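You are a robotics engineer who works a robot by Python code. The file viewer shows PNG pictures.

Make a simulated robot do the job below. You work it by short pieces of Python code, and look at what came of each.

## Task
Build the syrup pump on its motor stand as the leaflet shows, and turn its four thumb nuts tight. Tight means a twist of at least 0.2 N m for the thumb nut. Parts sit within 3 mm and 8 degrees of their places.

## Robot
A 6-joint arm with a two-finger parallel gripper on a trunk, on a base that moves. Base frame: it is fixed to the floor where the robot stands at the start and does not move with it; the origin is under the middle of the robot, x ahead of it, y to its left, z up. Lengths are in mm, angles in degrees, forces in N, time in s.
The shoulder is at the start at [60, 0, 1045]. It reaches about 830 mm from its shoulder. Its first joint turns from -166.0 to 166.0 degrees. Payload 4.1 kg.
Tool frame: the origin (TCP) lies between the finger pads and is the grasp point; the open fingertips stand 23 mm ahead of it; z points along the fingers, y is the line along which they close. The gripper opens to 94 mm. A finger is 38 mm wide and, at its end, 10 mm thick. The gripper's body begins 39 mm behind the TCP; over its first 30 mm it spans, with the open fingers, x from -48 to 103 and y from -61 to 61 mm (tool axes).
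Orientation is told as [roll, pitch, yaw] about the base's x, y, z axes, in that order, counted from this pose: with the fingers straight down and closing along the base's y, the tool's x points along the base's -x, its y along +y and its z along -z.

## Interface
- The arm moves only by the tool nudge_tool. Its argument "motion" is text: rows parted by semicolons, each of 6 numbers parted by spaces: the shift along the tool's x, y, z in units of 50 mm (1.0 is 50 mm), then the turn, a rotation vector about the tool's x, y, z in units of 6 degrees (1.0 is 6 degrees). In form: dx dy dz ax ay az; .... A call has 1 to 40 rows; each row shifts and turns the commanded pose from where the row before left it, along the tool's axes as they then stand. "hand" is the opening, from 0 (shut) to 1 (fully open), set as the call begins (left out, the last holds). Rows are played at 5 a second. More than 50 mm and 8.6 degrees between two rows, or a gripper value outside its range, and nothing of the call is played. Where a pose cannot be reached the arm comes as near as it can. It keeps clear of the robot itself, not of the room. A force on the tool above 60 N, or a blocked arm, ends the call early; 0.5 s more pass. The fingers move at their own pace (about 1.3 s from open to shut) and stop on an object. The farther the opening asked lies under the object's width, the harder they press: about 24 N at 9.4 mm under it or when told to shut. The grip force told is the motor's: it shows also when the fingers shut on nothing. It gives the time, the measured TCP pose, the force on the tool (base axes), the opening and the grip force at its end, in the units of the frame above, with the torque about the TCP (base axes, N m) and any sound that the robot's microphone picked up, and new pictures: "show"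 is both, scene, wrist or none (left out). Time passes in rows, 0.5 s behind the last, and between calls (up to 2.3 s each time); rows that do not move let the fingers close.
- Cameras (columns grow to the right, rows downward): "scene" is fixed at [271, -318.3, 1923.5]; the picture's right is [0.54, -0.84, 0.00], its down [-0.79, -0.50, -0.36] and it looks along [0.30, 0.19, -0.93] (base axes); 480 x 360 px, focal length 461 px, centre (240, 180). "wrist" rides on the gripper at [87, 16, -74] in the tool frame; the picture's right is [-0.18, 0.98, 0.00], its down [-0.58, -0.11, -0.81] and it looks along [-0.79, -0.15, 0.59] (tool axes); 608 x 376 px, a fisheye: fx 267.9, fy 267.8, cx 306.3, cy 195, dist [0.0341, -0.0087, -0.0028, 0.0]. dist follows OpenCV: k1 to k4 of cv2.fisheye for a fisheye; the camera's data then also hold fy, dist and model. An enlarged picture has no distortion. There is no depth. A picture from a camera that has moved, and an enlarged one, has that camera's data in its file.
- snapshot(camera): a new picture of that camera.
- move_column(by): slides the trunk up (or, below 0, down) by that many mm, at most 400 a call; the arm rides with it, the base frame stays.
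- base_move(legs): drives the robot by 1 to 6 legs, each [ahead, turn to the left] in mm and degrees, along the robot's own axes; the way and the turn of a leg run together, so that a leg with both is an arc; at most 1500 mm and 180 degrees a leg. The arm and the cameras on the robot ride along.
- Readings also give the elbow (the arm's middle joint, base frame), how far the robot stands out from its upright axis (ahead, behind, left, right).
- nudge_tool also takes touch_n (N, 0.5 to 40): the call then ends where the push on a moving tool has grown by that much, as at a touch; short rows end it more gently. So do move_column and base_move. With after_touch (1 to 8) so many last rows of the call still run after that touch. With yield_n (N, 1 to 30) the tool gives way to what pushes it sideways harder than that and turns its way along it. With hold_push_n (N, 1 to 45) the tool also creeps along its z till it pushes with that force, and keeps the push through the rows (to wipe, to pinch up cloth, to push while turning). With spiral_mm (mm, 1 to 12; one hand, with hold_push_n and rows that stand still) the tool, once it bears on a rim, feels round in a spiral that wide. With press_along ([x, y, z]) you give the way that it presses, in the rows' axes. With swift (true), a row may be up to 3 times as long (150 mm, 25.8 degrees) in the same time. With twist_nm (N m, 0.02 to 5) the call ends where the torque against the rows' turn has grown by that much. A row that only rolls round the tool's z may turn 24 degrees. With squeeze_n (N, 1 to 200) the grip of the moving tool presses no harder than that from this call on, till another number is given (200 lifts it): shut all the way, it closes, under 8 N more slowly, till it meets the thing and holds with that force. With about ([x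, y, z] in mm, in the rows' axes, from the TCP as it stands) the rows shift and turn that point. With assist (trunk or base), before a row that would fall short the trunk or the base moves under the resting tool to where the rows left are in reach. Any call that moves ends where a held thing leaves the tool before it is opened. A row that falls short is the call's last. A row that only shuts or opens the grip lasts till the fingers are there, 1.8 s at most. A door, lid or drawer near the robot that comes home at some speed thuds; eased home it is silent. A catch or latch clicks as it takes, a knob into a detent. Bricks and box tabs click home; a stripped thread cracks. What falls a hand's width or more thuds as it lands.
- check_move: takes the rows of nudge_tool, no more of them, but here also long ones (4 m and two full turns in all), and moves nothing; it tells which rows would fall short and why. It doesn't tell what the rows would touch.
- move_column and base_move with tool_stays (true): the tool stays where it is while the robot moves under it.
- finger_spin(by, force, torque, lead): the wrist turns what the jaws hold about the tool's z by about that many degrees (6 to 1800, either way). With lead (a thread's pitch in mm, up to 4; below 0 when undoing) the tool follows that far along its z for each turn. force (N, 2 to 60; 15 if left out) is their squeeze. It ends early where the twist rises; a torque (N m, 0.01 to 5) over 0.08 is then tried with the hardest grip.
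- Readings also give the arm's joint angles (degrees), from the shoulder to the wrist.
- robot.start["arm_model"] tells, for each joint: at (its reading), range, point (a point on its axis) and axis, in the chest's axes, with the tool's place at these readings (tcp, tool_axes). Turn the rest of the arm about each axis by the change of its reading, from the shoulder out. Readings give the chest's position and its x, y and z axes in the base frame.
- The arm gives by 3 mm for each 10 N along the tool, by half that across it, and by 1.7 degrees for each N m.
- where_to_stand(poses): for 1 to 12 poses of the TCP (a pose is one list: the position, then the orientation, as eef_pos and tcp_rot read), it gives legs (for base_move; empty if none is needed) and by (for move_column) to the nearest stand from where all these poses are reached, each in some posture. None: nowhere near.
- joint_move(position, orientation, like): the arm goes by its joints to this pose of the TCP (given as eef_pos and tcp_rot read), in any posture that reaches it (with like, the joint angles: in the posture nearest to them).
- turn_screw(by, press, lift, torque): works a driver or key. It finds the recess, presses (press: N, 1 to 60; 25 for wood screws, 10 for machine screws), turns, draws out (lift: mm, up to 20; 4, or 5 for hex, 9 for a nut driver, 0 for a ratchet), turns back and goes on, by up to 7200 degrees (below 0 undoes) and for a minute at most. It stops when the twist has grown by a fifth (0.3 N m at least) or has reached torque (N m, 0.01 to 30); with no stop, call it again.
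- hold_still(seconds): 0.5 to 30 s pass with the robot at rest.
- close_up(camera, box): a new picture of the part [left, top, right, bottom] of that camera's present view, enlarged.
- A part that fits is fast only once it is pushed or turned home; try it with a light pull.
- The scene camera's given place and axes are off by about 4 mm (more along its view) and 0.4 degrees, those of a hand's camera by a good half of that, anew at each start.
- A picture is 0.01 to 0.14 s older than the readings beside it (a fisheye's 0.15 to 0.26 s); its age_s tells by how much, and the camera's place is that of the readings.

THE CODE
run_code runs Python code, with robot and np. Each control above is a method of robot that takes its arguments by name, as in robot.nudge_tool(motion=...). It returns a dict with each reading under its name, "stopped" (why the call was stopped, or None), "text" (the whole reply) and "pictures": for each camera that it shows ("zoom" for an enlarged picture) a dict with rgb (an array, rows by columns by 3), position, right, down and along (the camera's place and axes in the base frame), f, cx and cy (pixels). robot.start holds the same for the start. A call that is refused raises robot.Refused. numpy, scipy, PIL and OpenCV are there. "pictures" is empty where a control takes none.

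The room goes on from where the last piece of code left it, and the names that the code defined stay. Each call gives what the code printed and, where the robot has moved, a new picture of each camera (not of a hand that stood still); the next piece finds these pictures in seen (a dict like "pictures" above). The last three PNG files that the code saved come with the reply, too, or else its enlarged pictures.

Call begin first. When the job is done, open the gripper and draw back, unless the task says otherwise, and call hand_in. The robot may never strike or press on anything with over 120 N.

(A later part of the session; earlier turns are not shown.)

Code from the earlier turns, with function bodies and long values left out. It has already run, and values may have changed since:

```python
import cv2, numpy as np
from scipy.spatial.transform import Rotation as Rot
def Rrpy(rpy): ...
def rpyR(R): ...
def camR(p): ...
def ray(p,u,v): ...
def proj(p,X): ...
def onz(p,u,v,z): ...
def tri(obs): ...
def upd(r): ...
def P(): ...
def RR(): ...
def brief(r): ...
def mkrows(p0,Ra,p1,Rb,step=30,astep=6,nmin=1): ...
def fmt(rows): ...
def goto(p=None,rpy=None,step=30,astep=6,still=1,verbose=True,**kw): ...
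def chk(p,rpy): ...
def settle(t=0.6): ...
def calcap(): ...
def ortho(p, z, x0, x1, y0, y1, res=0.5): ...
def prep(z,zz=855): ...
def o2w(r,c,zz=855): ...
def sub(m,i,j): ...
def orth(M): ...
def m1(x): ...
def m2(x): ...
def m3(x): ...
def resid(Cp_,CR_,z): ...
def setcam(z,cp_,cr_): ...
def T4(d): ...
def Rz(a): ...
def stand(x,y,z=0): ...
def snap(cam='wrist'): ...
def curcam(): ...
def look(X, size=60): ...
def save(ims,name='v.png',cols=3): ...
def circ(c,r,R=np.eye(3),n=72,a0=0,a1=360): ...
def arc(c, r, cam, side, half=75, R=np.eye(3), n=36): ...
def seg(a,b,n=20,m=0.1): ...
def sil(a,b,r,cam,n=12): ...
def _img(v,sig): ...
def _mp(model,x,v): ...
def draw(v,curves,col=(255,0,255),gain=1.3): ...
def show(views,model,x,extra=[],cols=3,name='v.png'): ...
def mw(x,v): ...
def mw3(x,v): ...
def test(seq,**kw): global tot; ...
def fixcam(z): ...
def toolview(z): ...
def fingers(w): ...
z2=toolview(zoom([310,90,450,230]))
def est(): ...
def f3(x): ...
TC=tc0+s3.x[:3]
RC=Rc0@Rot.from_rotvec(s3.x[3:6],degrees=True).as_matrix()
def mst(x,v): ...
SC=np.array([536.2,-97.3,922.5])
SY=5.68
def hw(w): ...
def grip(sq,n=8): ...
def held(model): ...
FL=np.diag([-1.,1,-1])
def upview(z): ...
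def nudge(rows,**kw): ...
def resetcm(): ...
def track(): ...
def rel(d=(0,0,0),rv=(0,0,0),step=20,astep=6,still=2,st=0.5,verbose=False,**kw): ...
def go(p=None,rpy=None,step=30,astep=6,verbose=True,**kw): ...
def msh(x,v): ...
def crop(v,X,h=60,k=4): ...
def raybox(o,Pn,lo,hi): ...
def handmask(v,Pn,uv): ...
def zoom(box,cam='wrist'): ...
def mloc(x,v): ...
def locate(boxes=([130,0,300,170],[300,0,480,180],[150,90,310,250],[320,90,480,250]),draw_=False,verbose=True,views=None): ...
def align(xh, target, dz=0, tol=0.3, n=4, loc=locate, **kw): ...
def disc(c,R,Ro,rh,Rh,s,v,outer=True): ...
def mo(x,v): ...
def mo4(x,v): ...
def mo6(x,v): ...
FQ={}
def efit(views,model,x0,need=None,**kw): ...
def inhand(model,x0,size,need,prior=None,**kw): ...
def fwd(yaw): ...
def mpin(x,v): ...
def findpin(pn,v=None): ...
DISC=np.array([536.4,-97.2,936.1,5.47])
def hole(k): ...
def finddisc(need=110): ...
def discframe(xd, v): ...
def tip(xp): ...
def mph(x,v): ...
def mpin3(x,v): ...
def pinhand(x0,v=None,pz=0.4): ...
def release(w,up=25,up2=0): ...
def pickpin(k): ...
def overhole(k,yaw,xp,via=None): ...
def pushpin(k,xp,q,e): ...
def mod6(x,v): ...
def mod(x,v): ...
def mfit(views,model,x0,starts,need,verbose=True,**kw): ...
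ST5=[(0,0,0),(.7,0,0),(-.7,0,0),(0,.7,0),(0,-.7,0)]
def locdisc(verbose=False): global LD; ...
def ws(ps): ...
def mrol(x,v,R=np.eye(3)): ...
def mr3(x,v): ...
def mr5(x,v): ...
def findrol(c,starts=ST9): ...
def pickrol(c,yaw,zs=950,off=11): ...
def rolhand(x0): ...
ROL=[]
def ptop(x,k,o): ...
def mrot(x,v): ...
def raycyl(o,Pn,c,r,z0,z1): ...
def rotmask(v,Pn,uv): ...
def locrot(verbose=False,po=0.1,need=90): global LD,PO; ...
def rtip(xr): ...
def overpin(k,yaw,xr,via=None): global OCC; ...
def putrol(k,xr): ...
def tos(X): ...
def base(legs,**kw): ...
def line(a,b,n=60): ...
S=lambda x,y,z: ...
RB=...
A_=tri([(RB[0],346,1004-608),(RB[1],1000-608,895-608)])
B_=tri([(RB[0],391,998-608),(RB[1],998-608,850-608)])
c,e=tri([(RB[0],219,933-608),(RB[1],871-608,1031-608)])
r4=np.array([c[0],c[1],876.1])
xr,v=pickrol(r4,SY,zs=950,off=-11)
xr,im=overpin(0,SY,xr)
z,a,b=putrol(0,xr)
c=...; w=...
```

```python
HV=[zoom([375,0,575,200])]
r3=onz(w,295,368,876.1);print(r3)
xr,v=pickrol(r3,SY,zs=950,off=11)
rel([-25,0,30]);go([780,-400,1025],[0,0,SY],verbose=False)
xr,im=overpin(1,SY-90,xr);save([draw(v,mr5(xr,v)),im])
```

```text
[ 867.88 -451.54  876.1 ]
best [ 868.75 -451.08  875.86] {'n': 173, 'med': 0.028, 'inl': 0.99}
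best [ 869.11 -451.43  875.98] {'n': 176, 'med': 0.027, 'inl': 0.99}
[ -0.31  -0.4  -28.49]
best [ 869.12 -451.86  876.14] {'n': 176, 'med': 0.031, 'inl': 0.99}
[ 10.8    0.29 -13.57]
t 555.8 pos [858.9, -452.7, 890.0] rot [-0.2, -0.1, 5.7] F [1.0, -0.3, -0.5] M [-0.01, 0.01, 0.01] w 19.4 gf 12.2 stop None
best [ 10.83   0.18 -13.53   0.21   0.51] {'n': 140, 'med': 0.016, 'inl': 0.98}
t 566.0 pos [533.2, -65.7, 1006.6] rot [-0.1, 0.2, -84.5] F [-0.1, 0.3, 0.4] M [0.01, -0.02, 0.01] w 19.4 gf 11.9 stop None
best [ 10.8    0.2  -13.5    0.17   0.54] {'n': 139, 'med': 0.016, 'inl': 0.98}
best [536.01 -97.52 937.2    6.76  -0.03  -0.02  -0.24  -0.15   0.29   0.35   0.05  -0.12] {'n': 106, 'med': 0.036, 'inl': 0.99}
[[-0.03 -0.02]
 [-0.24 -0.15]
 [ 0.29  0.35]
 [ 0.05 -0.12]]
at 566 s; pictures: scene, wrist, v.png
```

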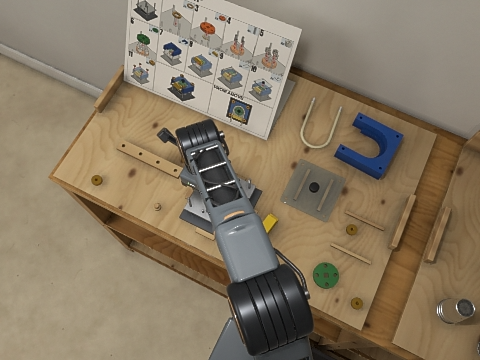

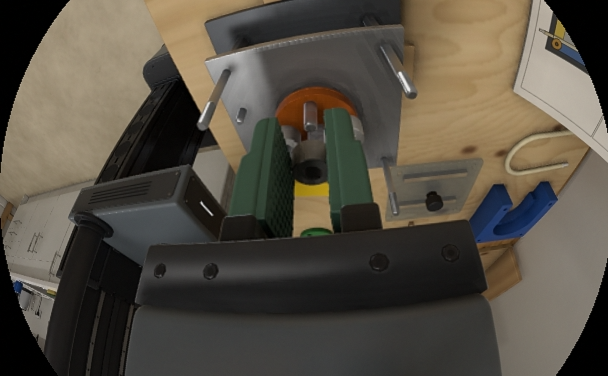

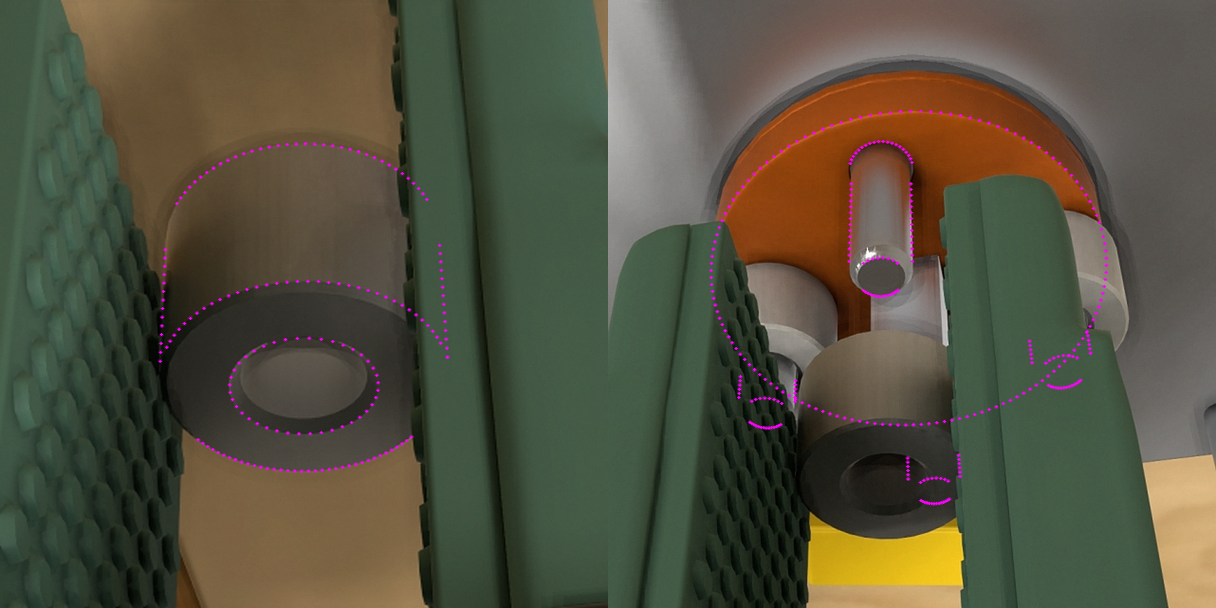

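```python
z,a,b=putrol(1,xr)
if z<937.9:
    release(26,up=28);ROL.append(1);OCC=[];go([*P()[:2],1015],verbose=False)
    RV=[]
    for yaw in(SY-90,SY,SY+90):
        go([*(SC+8*fwd(yaw))[:2],1010],[0,0,yaw],astep=8,hand=1,verbose=False)
        v=look(DISC[:3]+[0,0,10],80);p,R=locate(verbose=True);print(p-v['tp2']);RV.append(setcam(v,p+R@TC,R@RC))
    save(RV)
else: save([a,b])
```

```text
held at [534.5  -76.58 978.09] err [-0.52  0.09] rpy [ -0.06   0.18 -85.23]
held at [533.86 -76.61 960.88] err [0.13 0.12] rpy [ -0.08   0.25 -84.98]
t 574.1 pos [533.8, -65.3, 964.6] rot [-0.1, 0.2, -84.5] F [0.2, 0.6, 0.8] M [-0.01, -0.01, -0.02] w 19.4 gf 11.4 stop stopped in row 26: the force on the tool changed by as much as was asked; the commanded pose now lies on the row's line, as far along as the tool got
[-0.4, 0.4, 0.9]
roller bottom at 937.3124986364285
fit [ 0.05  0.34  0.28 -0.04  0.   -0.01] n 387 med 0.065 inl 0.83
[-0.05 -0.34 -0.28]
fit [ 0.45 -0.4  -0.12 -0.03 -0.07  0.04] n 371 med 0.043 inl 0.91
[-0.45  0.4   0.12]
fit [-0.2  -0.18 -0.84  0.06 -0.02  0.05] n 382 med 0.072 inl 0.71
[0.2  0.18 0.84]
at 590 s; pictures: scene, wrist, v.png
```

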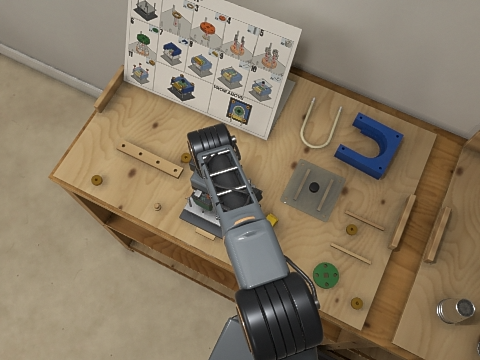

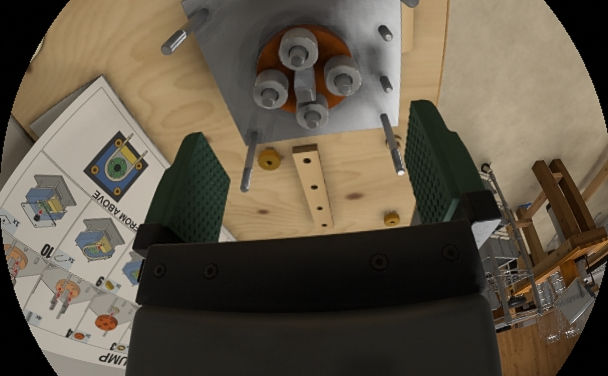

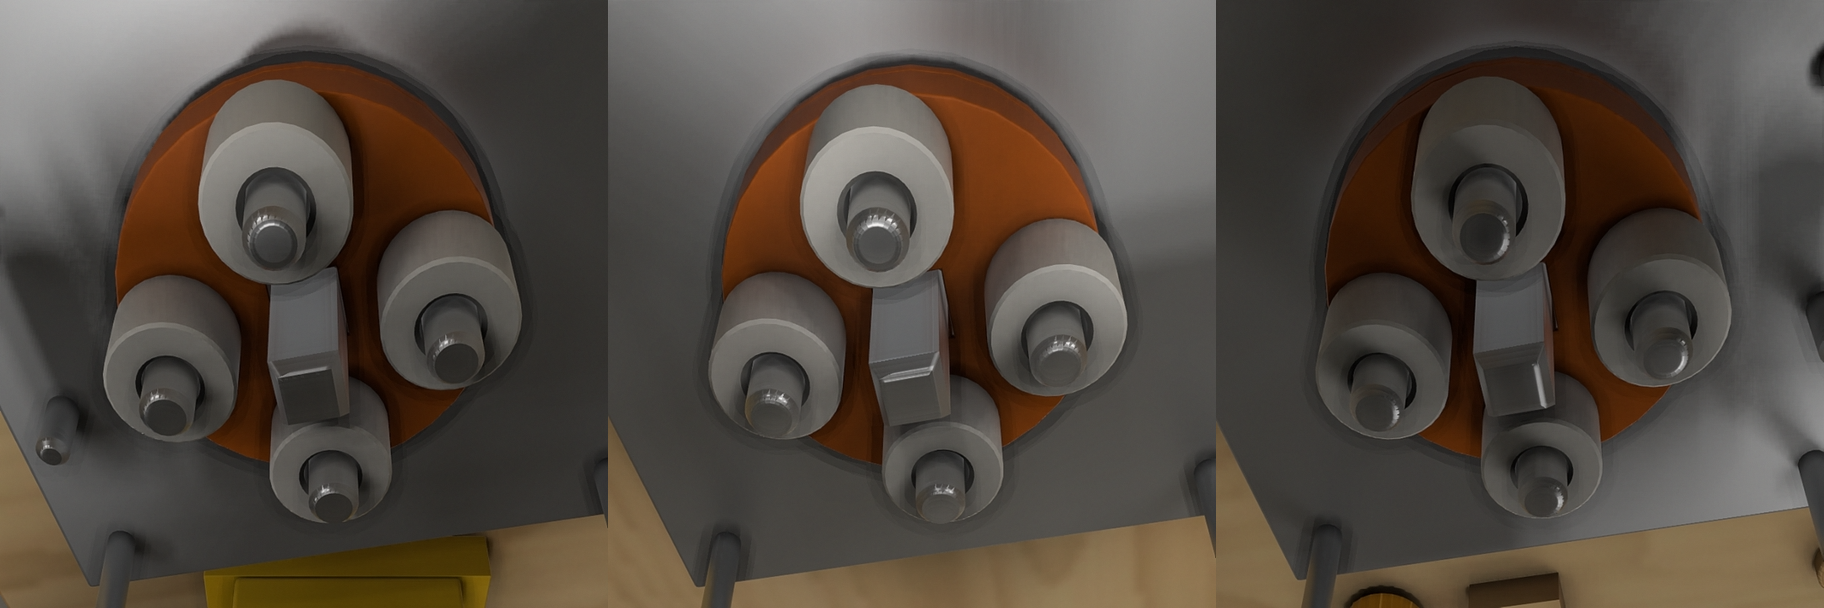

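```python
def mtop(x,v):
    t=x[:3];return sil(t-[0,0,2.2],t-[0,0,6],3.99,v,8)+[circ(t,3.02,np.eye(3),36)]
TOPS=[]
for k in range(4):
    x=mfit(RV,mtop,hole(k)+[0,0,22.2],ST5,50,search=(1,0.5,0.3,0.2),thr=0.6,verbose=False);TOPS.append(x);print(k,tos(x),FQ)
xsh=efit(RV,msh,[SC[0],SC[1],960.3,6.3,4.95,3.8],search=(0.8,0.5,0.3,0.2),thr=0.6);print(tos(xsh[:3]))
ims=[draw(v,sum([mtop(x,v) for x in TOPS],[])+msh(xsh,v)[2:],gain=1.6) for v in RV]
g=np.array([525,-392,868.])
go([*P()[:2],1030],verbose=False);go([525,-400,1030],[0,0,SY+90],verbose=False);go([525,-402,960],[0,0,SY+90])
GV=[look(g,90)]
go([515,-392,960],[0,0,SY],astep=8);GV.append(look(g,90))
save(ims+GV)
```

```text
0 [ 20.71   0.83 959.4 ] {'n': 133, 'med': 0.088, 'inl': 0.55}
1 [ -0.53  21.09 959.56] {'n': 133, 'med': 0.189, 'inl': 0.41}
2 [-21.19  -0.   959.32] {'n': 155, 'med': 0.06, 'inl': 0.75}
3 [ -0.03 -20.62 959.55] {'n': 155, 'med': 0.061, 'inl': 0.73}
fit [536.17 -97.3  960.46   5.44   5.03   3.79] n 174 med 0.038 inl 0.80
[ -0.03   0.   960.46]
t 595.7 pos [526.6, -402.7, 959.8] rot [0.1, -0.2, 95.5] F [-0.5, 1.2, 0.3] M [-0.01, -0.01, -0.01] w 93.9 gf 0.0 stop None
t 599.1 pos [514.4, -391.4, 961.0] rot [-0.2, 0.1, 6.0] F [-0.1, -0.3, -0.2] M [0.03, -0.03, -0.03] w 93.9 gf 0.0 stop None
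at 599 s; pictures: scene, wrist, v.png
```

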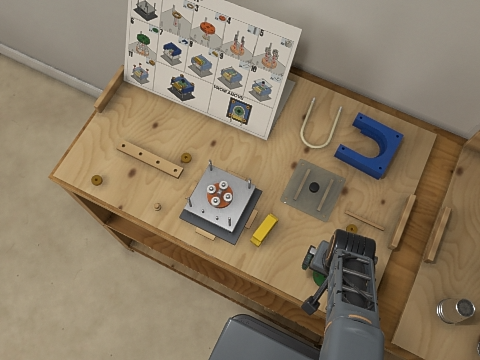

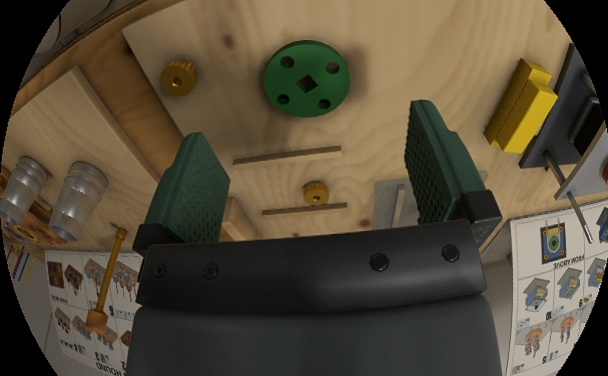

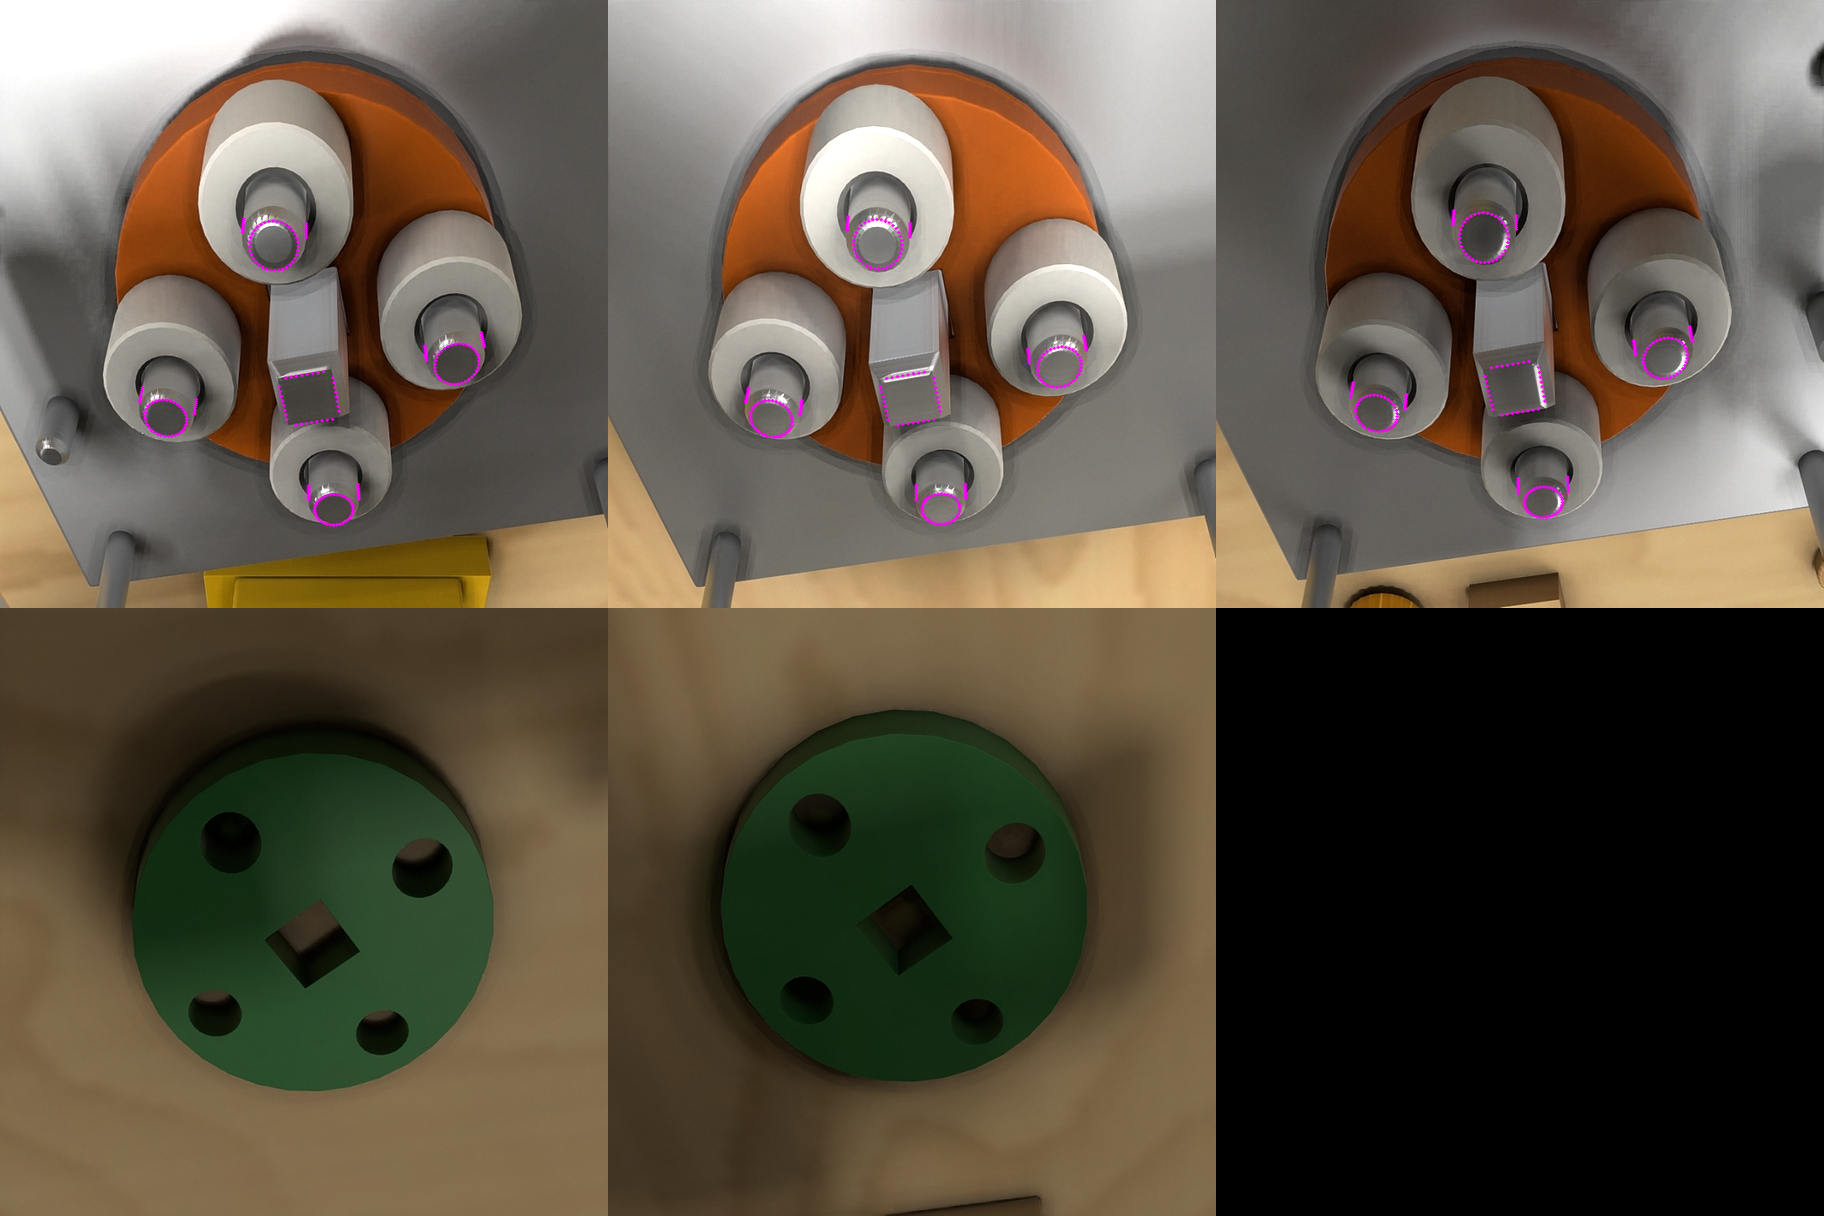

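```python
c0,e=tri([(GV[0],312,943-608),(GV[1],904-608,930-608)]);print(c0,e)
hs=[onz(GV[1],u-608,v-608,c0[2])-c0 for u,v in[(820,825),(1015,852),(977,1021),(806,1000)]]
print([(round(np.linalg.norm(h),2),round(np.degrees(np.arctan2(h[1],h[0])),1)) for h in hs])
ims=[]
for v,px in[(GV[0],(312,335)),(GV[1],(296,322))]:
    c=onz(v,*px,870)
    f=lambda x,v:mo(np.r_[x[0],x[1],862+x[7],x[2:]],v)
    x=efit([v],f,[c[0],c[1],np.degrees(np.arctan2(hs[2][1],hs[2][0])),29.1,4.6,21,5.5,8],mask=handmask,thr=0.6);ims.append(draw(v,f(x,v),gain=2))
save(ims);xg=x
```

```text
[ 522.25 -392.68  868.72] [0.17, 0.17]
[(np.float64(20.83), np.float64(-147.4)), (np.float64(21.29), np.float64(121.8)), (np.float64(21.52), np.float64(32.7)), (np.float64(21.33), np.float64(-56.7))]
fit [ 522.11 -393.84   32.47   29.09    4.56   20.82    5.61    8.99] n 257 med 0.027 inl 0.94
fit [ 521.92 -392.53   32.54   29.4     4.59   21.05    5.62    7.94] n 262 med 0.033 inl 0.98
at 599 s; pictures: v.png
```

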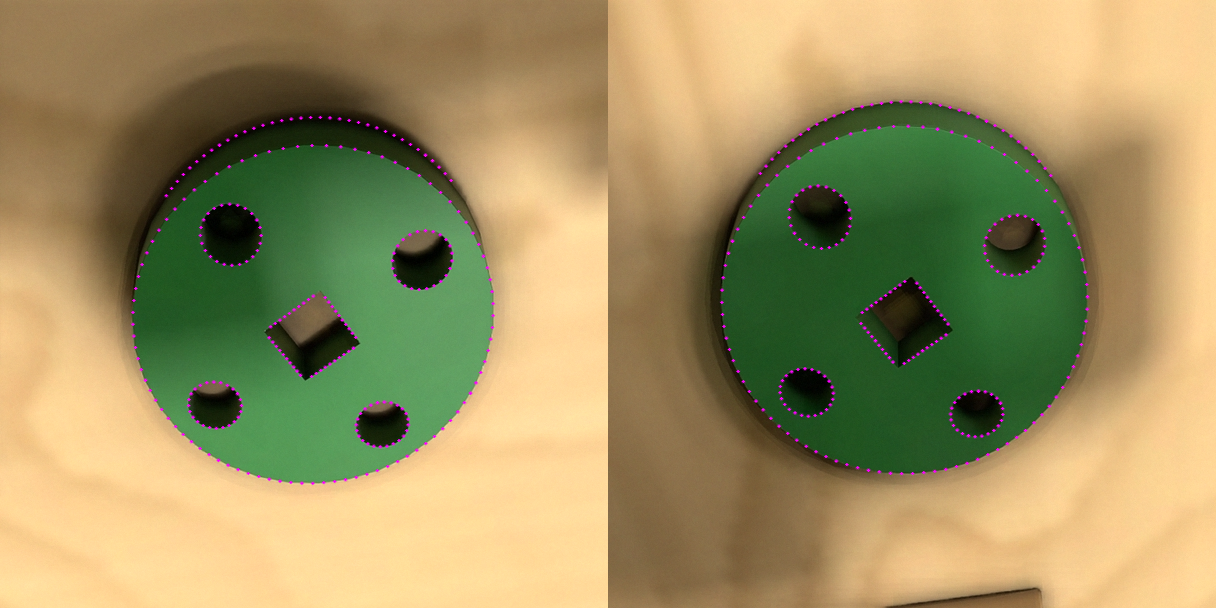

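```python
GD=(29.33,4.59,21.0,5.62,8.0)
def mg6(x,v):
    R=Rot.from_euler('xyz',[x[4],x[5],x[3]],degrees=True).as_matrix()
    return disc(x[:3],R,*GD[:4],v)+[arc(x[:3]-R@[0,0,GD[4]],GD[0],v,1,50,R)]
def mg4(x,v): return mg6(np.r_[x[:4],0,0],v)
xg=np.array([522,-393,870,32.5])
go([xg[0],xg[1],950],[0,0,xg[3]],hand=hw(72),verbose=False)
go([xg[0],xg[1],912],[0,0,xg[3]])
kw=dict(prior=[3,3,0.6,3],mask=handmask,need=120,thr=0.6)
v=look(xg[:3],85);x=efit([v],mg4,xg,**kw);d=x[:3]-v['tp2'];print(d,rpyR(v['tR2']))
rel([d[0],d[1],-12],step=5);track()
v=look(xg[:3],85);x=efit([v],mg4,x,**kw);d=x[:3]-v['tp2'];print(d,rpyR(v['tR2']))
r=rel([d[0],d[1],d[2]+16.7],step=3,touch_n=4);track()
v=upview(look(xg[:3],85));x=efit([v],mg4,[0,0,-16.7,0],**kw)
assert not r['stopped'] and abs(x[1])<1.5
grip(18);rel([0,0,15],step=5)
xh,v=inhand(mg6,[x[0],0.15,x[2],x[3],0,0],85,120,prior=[3,3,0.6,3,3,3],thr=0.6)
show([v],mg6,xh)
```

```text
t 602.5 pos [522.4, -392.4, 911.2] rot [-0.1, 0.1, 32.3] F [0.0, 0.8, -0.4] M [-0.02, 0.03, -0.03] w 70.6 gf 0.0 stop None
fit [ 522.17 -392.26  869.56   32.45] n 262 med 0.040 inl 0.92
[ -0.25   0.29 -41.81] [-0.09  0.08 32.32]
fit [ 522.   -393.26  869.57   32.42] n 262 med 0.042 inl 0.91
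[ -0.13   0.1  -30.65] [-0.13  0.08 32.33]
fit [ -0.17  -0.11 -16.46   0.01] n 262 med 0.043 inl 0.91
t 608.4 pos [521.9, -394.1, 887.4] rot [-0.1, 0.1, 32.3] F [-0.2, 0.0, -0.3] M [-0.02, -0.02, 0.01] w 57.8 gf 16.5 stop None
fit [ -0.17   0.21 -16.41   0.08   0.11  -0.06] n 250 med 0.049 inl 0.91
at 610 s; pictures: scene, wrist, v.png
```

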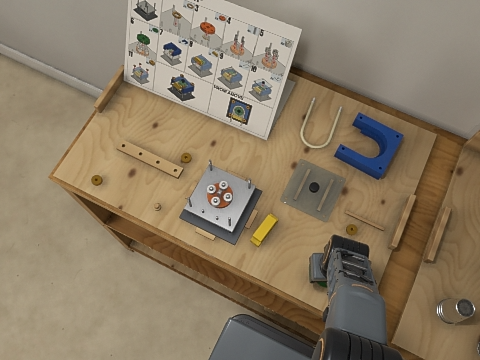

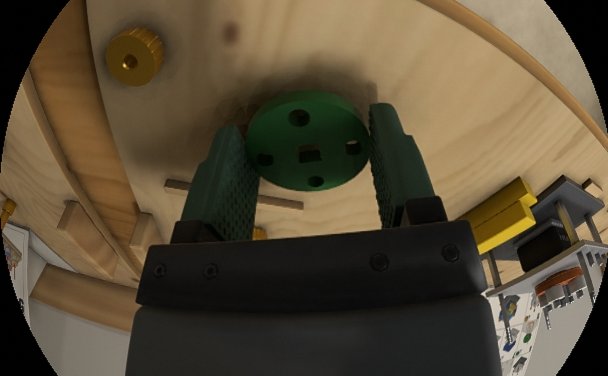

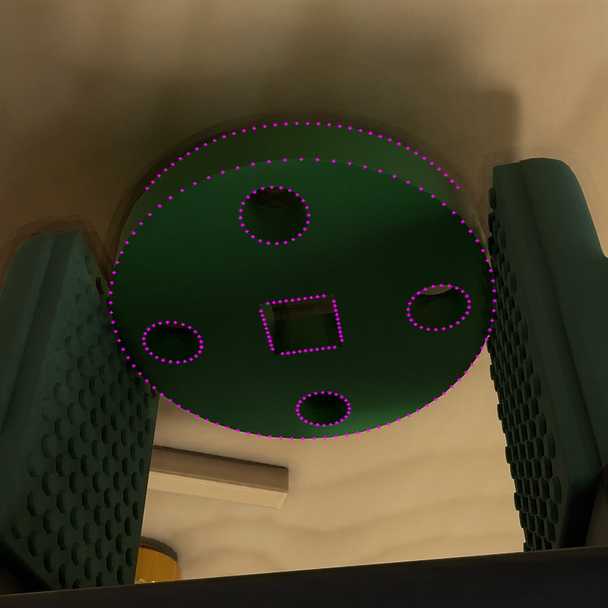

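```python
go([522,-393,1025],verbose=False)
tg=stand(-0.15,0.2)
go([tg[0],tg[1],1025],[0,0,6.35],verbose=False);go([tg[0],tg[1],995],[0,0,6.35],step=10)
xh,v=inhand(mg6,xh,85,120,prior=[3,3,0.6,3,3,3],thr=0.6)
q,e=align(xh,tg,dz=-7.5,tol=0.35)
assert np.linalg.norm(e)<0.7
rel([e[0]*.5,e[1]*.5,-1.5],step=1,st=0,still=0)
r=rel([0,0,-15],step=0.8,touch_n=3,still=0);print(settle(1)['wrist_force'])
p,R=locate(verbose=False);print('top of green at',p+R@FL@xh[:3],est()[0])
save([look(stand(0,0,36),80)])
```

```text
t 616.8 pos [537.5, -97.9, 995.7] rot [0.1, 0.1, 6.6] F [-0.5, -0.5, -0.2] M [0.02, -0.01, 0.01] w 57.8 gf 16.0 stop None
fit [ -0.12   0.2  -16.47   0.1    0.12  -0.12] n 250 med 0.038 inl 0.89
held at [536.5  -96.97 978.92] err [-0.47 -0.15] rpy [0.1  0.11 6.49]
held at [535.74 -97.1  971.44] err [ 0.29 -0.02] rpy [0.1  0.11 6.49]
t 622.6 pos [535.7, -97.6, 974.9] rot [0.1, 0.1, 6.6] F [0.1, -0.5, 0.6] M [-0.02, -0.04, 0.01] w 57.8 gf 16.3 stop stopped in row 17: the force on the tool changed by as much as was asked; the commanded pose now lies on the row's line, as far along as the tool got
[0.6, 0.3, 0.9]
top of green at [535.78 -96.82 959.12] [535.5  -97.51 975.17]
at 624 s; pictures: scene, wrist, v.png
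```

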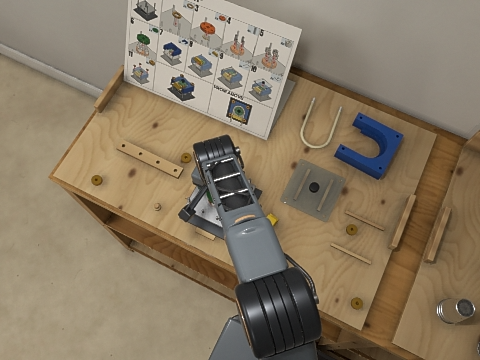

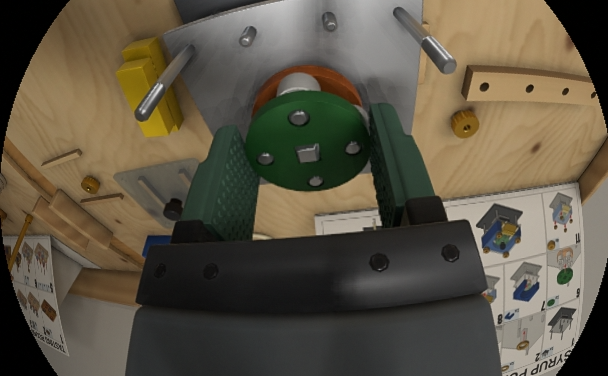

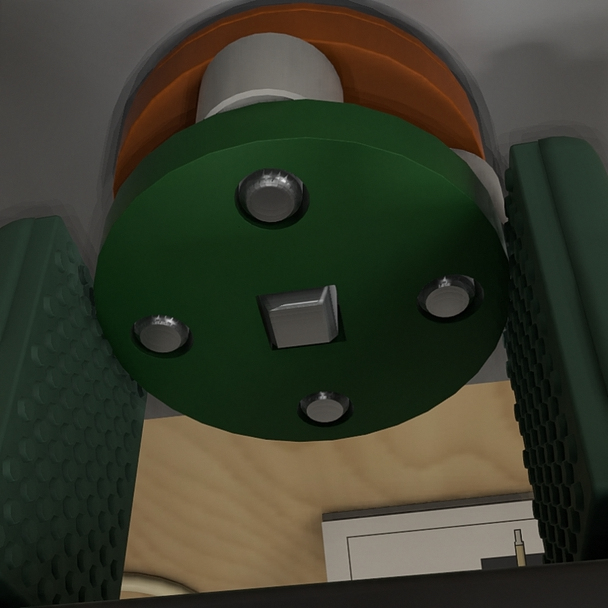

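```python
release(68,up=25);go([*P()[:2],1040],verbose=False);a=look(stand(0,0,30),90)
hc=np.array([855,-330,885.])
go([790,-330,1040],[0,0,SY],verbose=False,hand=1);go([800,-330,1020],[0,0,SY])
HV.append(look(hc,190))
go([835,-290,1020],[0,0,SY-90],astep=8);HV.append(look(hc,190))
go([835,-350,1020],[0,0,SY],astep=8,verbose=False);go([835,-370,1020],[0,0,SY+90],astep=8);HV.append(look(hc,190))
save([a]+HV[1:],cols=2)
```

```text
t 634.5 pos [799.9, -330.9, 1020.2] rot [-0.1, 0.2, 5.5] F [0.0, -0.3, 0.1] M [-0.01, 0.03, 0.0] w 93.8 gf 0.0 stop None
t 637.8 pos [834.8, -289.2, 1020.2] rot [0.2, 0.1, -84.3] F [0.1, 0.2, 0.8] M [-0.01, -0.02, 0.02] w 93.8 gf 0.0 stop None
t 644.8 pos [836.3, -369.8, 1020.9] rot [-0.2, -0.4, 95.7] F [0.3, -0.1, -0.5] M [-0.03, 0.01, 0.0] w 93.8 gf 0.0 stop None
at 645 s; pictures: scene, wrist, v.png
```

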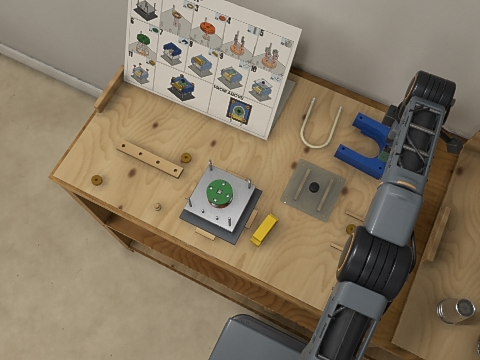

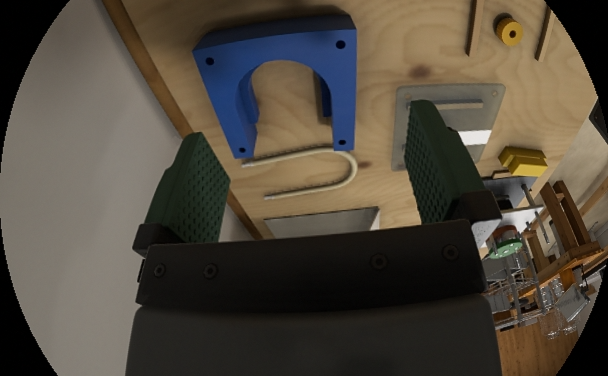

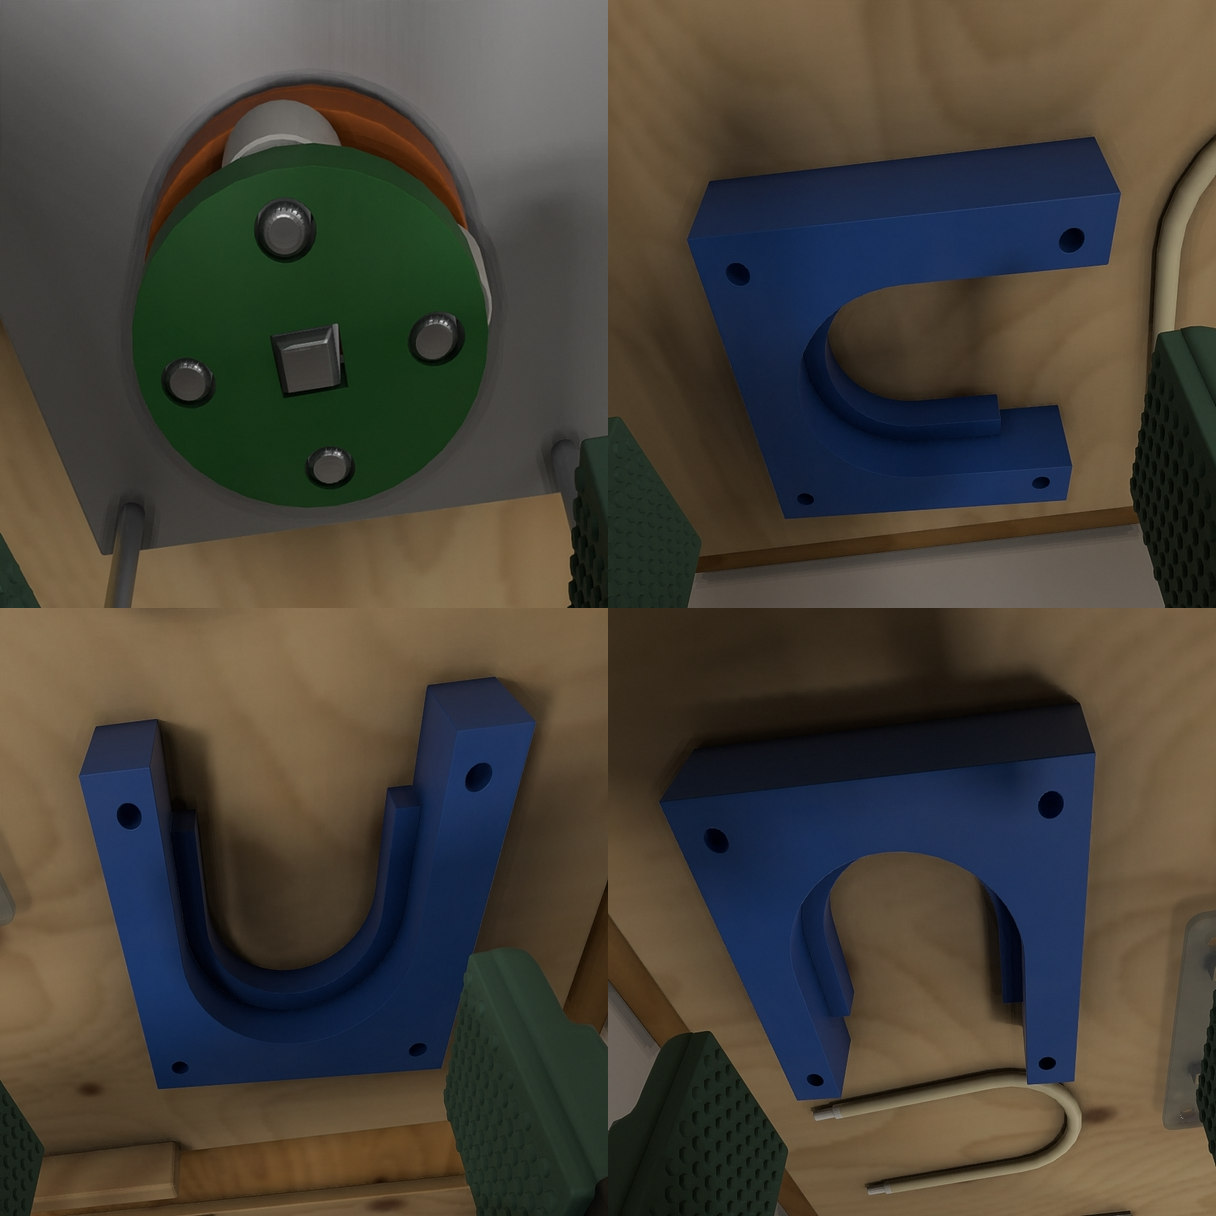

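```python
def T3(a,b,c):
    o=[(HV[1],a[0]-608,a[1])] if a else []
    if b: o.append((HV[2],b[0],b[1]-608))
    if c: o.append((HV[3],c[0]-608,c[1]-608))
    return tri(o)
Hh={'nearL':T3((1071,240),(129,816),(1047,1063)),'farL':T3((1041,482),(479,777),(815,1080)),'nearR':T3((738,274),(180,1068),(1050,805)),'farR':T3((806,499),(417,1049),(716,840))}
for k,x in Hh.items(): print(k,x)
hc=np.mean([x[0] for x in Hh.values()],0);d=Hh['nearR'][0]+Hh['farR'][0]-Hh['nearL'][0]-Hh['farL'][0];hy=np.degrees(np.arctan2(d[1],d[0]));print(hc,hy)
toh=lambda X:Rz(hy).T@(X-hc)
for n,a in[('outer',((1120,193),(79,776),(1074,1081))),('inner',((1108,263),(150,767),(1027,1084))),('far inner',((1072,466),(457,730),(841,1097))),('far inner bottom',((1058,405),(428,686),None)),('ledge top in',((1000,417),(388,808),(851,1016))),('ledge bot',((996,395),(388,787),None))]:
    X,e=T3(*a);print(n,toh(X),e)
def mhs(x,v,ledge=False):
    R=Rot.from_euler('xyz',[x[4],x[5],x[3]],degrees=True).as_matrix();c=np.array(x[:3]);h,s,rh,Ri=x[6:10] if len(x)>6 else HD
    W=lambda a,b,z=0:c+R@np.array([a,b,z]);cs=[]
    for a,b in[((-h,-h),(h,-h)),((h,-h),(h,h)),((h,h),(-h,h)),((-h,Ri),(0,Ri)),((-h,-Ri),(0,-Ri))]: cs.append(seg(W(*a),W(*b),30,0.03))
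    for j in(1,-1): cs.append(seg(W(-h,j*h),W(-h,j*Ri),8,0.1))
    cs.append(circ(c,Ri,R,40,-90,90))
    for i in(1,-1):
        for j in(1,-1): cs.append(circ(W(i*s,j*s),rh,R,20))
    return cs
ims=[]
for v in HV[1:]:
    f=lambda x,v:mhs(np.r_[x[:4],0,0,x[4],50,x[5:]],v)
    x=efit([v],f,[*hc,hy,61,3.5,40.5],mask=handmask,thr=0.6);ims.append(draw(v,f(x,v),gain=1.8))
save(ims)
```

```text
nearL (array([ 808.49, -278.16,  900.71]), [0.5, 0.13, 0.46])
farL (array([ 908.89, -276.18,  900.7 ]), [0.55, 0.24, 0.41])
nearR (array([ 810.33, -378.35,  901.13]), [0.56, 0.12, 0.55])
farR (array([ 910.52, -376.45,  900.82]), [0.24, 0.01, 0.23])
[ 859.56 -327.28  900.84] -89.00616496188375
outer [-61.7  -61.96  -0.03] [0.39, 0.1, 0.37]
inner [-61.89 -41.75  -0.47] [0.52, 0.08, 0.52]
far inner [-61.98  41.83  -0.26] [0.34, 0.13, 0.27]
far inner bottom [-61.86  42.16 -39.1 ] [0.2, 0.2]
ledge top in [-34.93  31.84 -21.97] [0.54, 1.1, 1.16]
ledge bot [-34.61  33.92 -39.47] [0.17, 0.17]
fit [ 858.85 -327.79  900.98  -88.95   61.91    3.49   41.51] n 286 med 0.050 inl 0.87
fit [ 859.48 -326.69  901.69  -88.94   61.85    3.51   41.75] n 273 med 0.042 inl 0.79
fit [ 859.81 -327.18  901.21  -89.     61.84    3.5    41.45] n 286 med 0.054 inl 0.82
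at 645 s; pictures: v.png
```

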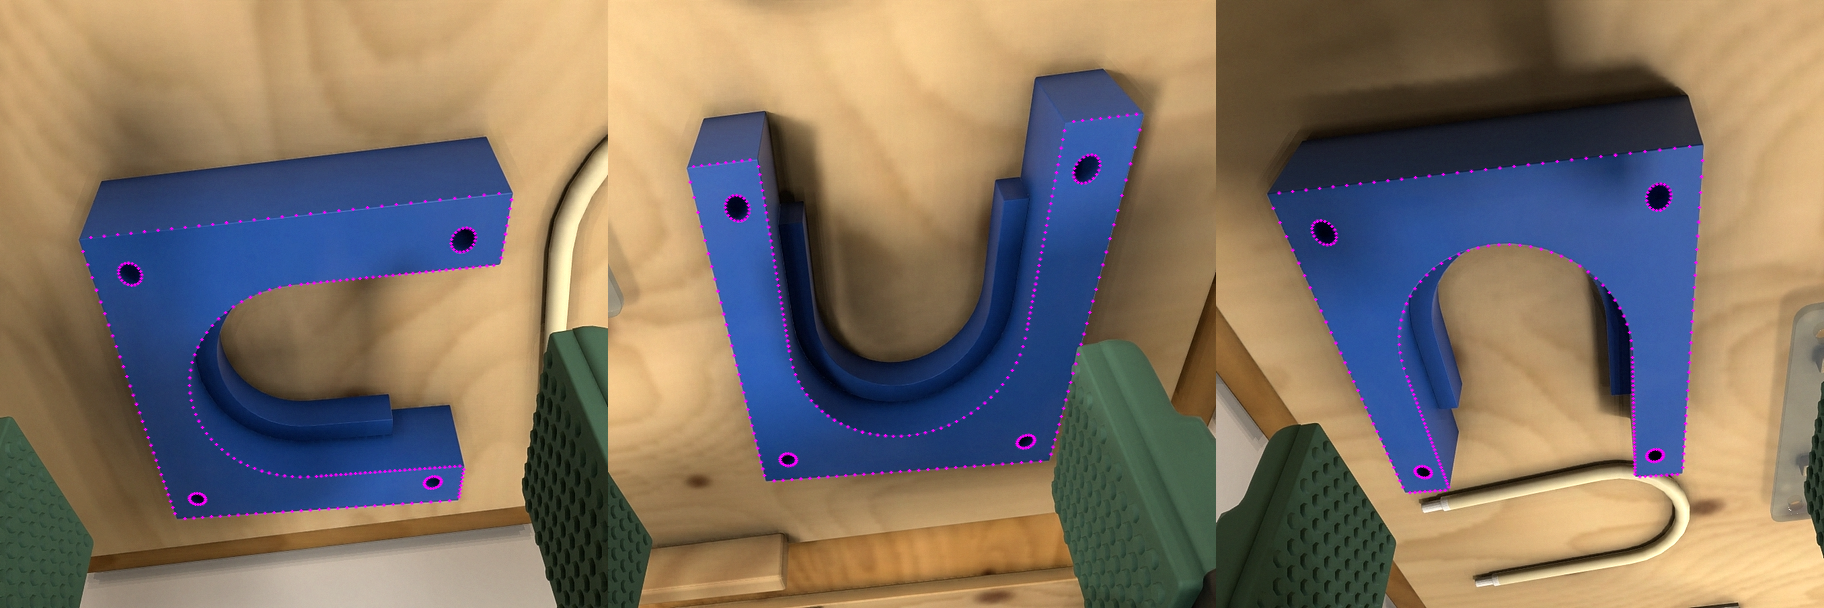

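```python
HD=(61.9,50.0,3.5,41.55)
def mh6(x,v):
    cs=mhs(np.r_[x[:6],HD],v)
    R=Rot.from_euler('xyz',[x[4],x[5],x[3]],degrees=True).as_matrix();c=np.array(x[:3]);h,s,rh,Ri=HD
    W=lambda a,b,z=0:c+R@np.array([a,b,z]);cl=R.T@(v['position']-c)
    if cl[0]<-70:
        for j in(1,-1):
            cs.append(seg(W(-h,j*h,-39),W(-h,j*Ri,-39),10,0.1))
            for y in(h,Ri): cs.append(seg(W(-h,j*y,0),W(-h,j*y,-39),10,0.1))
    return cs
def mh4(x,v): return mh6(np.r_[x[:4],0,0],v)
xH=np.array([859.4,-327.2,901.2,-88.97]);GO=np.array([-35,-51.75,0])
t=xH[:3]+Rz(xH[3])@GO
go([820,-330,1020],[0,0,0],astep=8,verbose=False);go([t[0],t[1],1000],[0,0,xH[3]],astep=8,hand=hw(33),verbose=False)
go([t[0],t[1],935],[0,0,xH[3]])
HB=([230,30,400,200],[370,40,560,230],[200,130,420,250])
vs=[zoom(b) for b in HB]
x=efit(vs,mh4,xH,prior=[3,3,0.6,2],mask=handmask,thr=0.6,need=150);d=x[:3]+Rz(x[3])@GO-vs[0]['tp2'];print(d,rpyR(vs[0]['tR2']))
show(vs,mh4,x)
```

```text
t 653.3 pos [808.5, -294.1, 936.2] rot [0.0, 0.2, -88.8] F [-0.9, -0.3, 0.7] M [-0.01, 0.01, -0.03] w 33.0 gf 0.1 stop None
fit [ 859.41 -327.9   900.16  -88.94] n 316 med 0.037 inl 0.82
[ -0.36   0.17 -35.24] [  0.05   0.22 -88.8 ]
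at 653 s; pictures: scene, wrist, v.png
```

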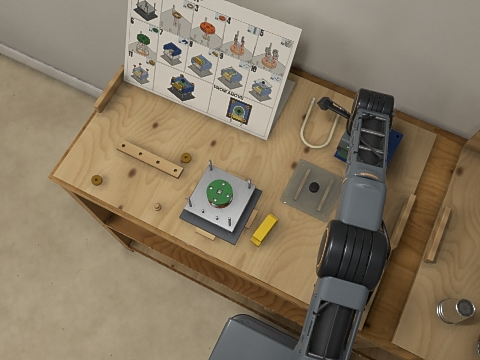

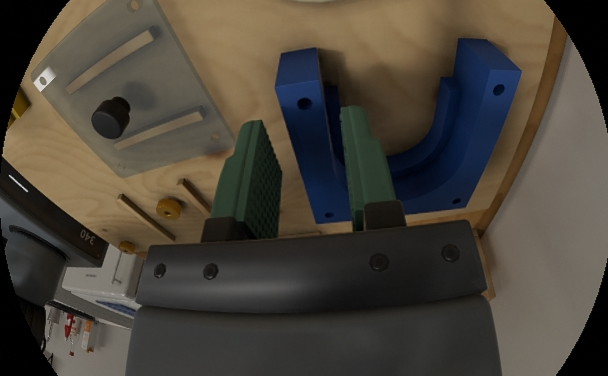

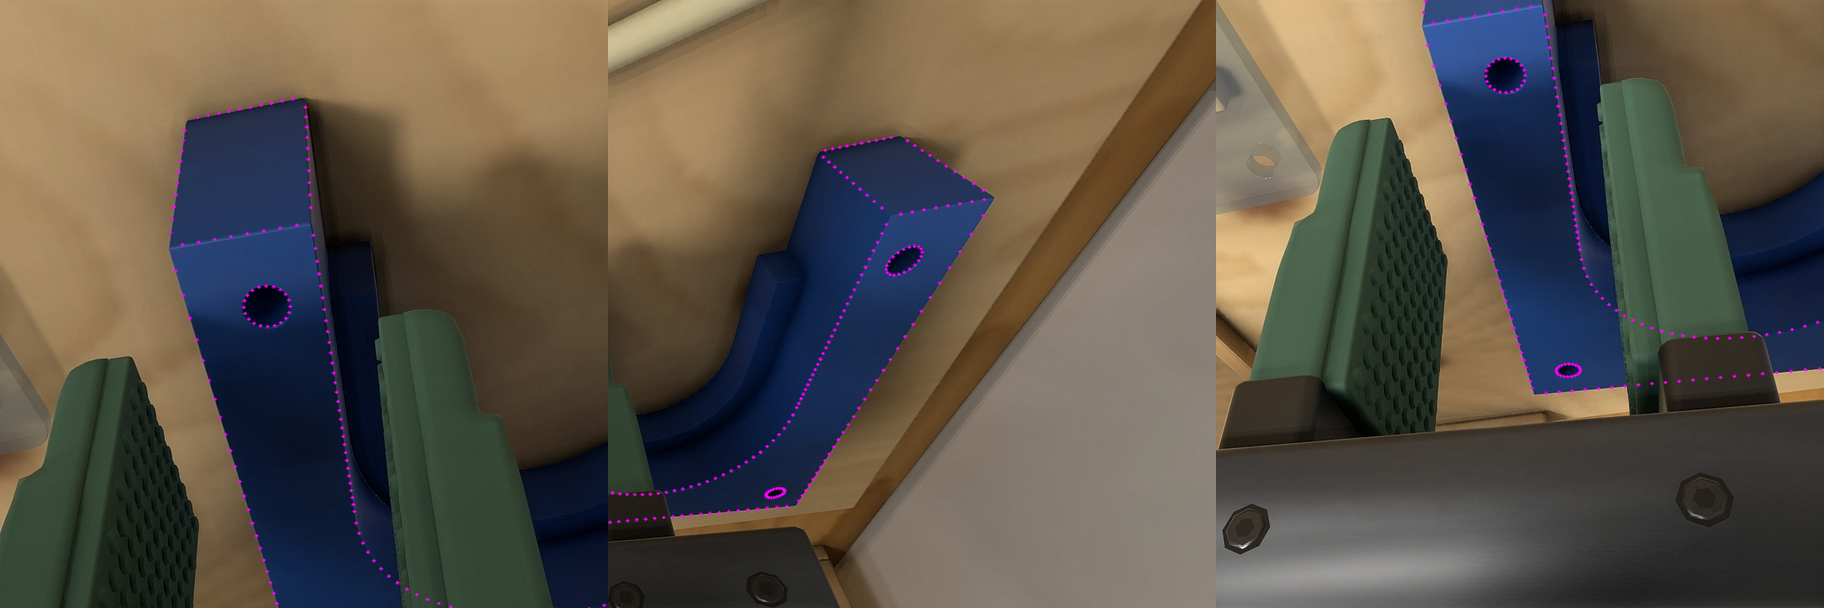

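```python
for n,px in[('tip out',(893-608,115)),('step in',(927-608,226)),('step out',(958-608,231)),('mid',(985-608,310)),('base',(1040-608,467))]:
    o,dd=ray(z2,*px);X=o+dd*(19-o[0])/dd[0];print(n,'thick %.1f, above tip %.1f'%(X[1]-23.7,23-X[2]))
r=rel([d[0],d[1],d[2]+4],step=3,touch_n=4);track()
assert not r['stopped']
def hhand(x0,verbose=True):
    vs=[upview(zoom(b)) for b in ([235,60,385,230],[390,60,570,240])]
    x=mfit(vs,mh6,x0,[(0,0,0),(.8,0,0),(-.8,0,0)],130,prior=[2,2,2,2,2,2],mask=handmask,thr=0.6,verbose=verbose);return x,vs
xh,vs=hhand([35,51.75,-4,0,0,0])
f0=settle(1);print(f0['wrist_force'],f0['moment'])
grip(200)
xh,vs=hhand(xh);show(vs,mh6,xh)
```

```text
tip out thick 10.8, above tip 5.4
step in thick 11.0, above tip 22.6
step out thick 13.5, above tip 23.8
mid thick 13.7, above tip 34.0
base thick 14.1, above tip 50.8
best [34.78 52.43 -3.13 -0.1  -0.02 -0.46] {'n': 176, 'med': 0.042, 'inl': 0.88}
[0.8, -0.1, 0.0] [0.02, -0.05, 0.02]
t 659.7 pos [807.1, -293.3, 904.1] rot [0.0, 0.2, -88.9] F [-2.1, -0.6, 3.0] M [-0.12, 0.05, -0.1] w 20.4 gf 24.1 stop None
best [34.85 51.99 -3.64  0.05  0.18 -0.25] {'n': 160, 'med': 0.055, 'inl': 0.81}
Traceback (most recent call last):
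  File "code87", line 12, in <module>
    xh,vs=hhand(xh);show(vs,mh6,xh)
          ~~~~~^^^^
  File "code87", line 8, in hhand
    x=mfit(vs,mh6,x0,[(0,0,0),(.8,0,0),(-.8,0,0)],130,prior=[2,2,2,2,2,2],mask=handmask,thr=0.6,verbose=verbose);return x,vs
  File "code59", line 16, in mfit
    if best[0]<need or best[2]['inl']<0.55: show(views,model,best[1],cols=2);raise RuntimeError('bad fit %s'%(best,))
                                                                             ^^^^^^^^^^^^^^^^^^^^^^^^^^^^^^^^^^^^^^^^
RuntimeError: bad fit (129.60000000000002, array([34.85, 51.99, -3.64,  0.05,  0.18, -0.25]), {'n': 160, 'med': 0.055, 'inl': 0.81})
at 660 s; pictures: scene, wrist, v.png
```

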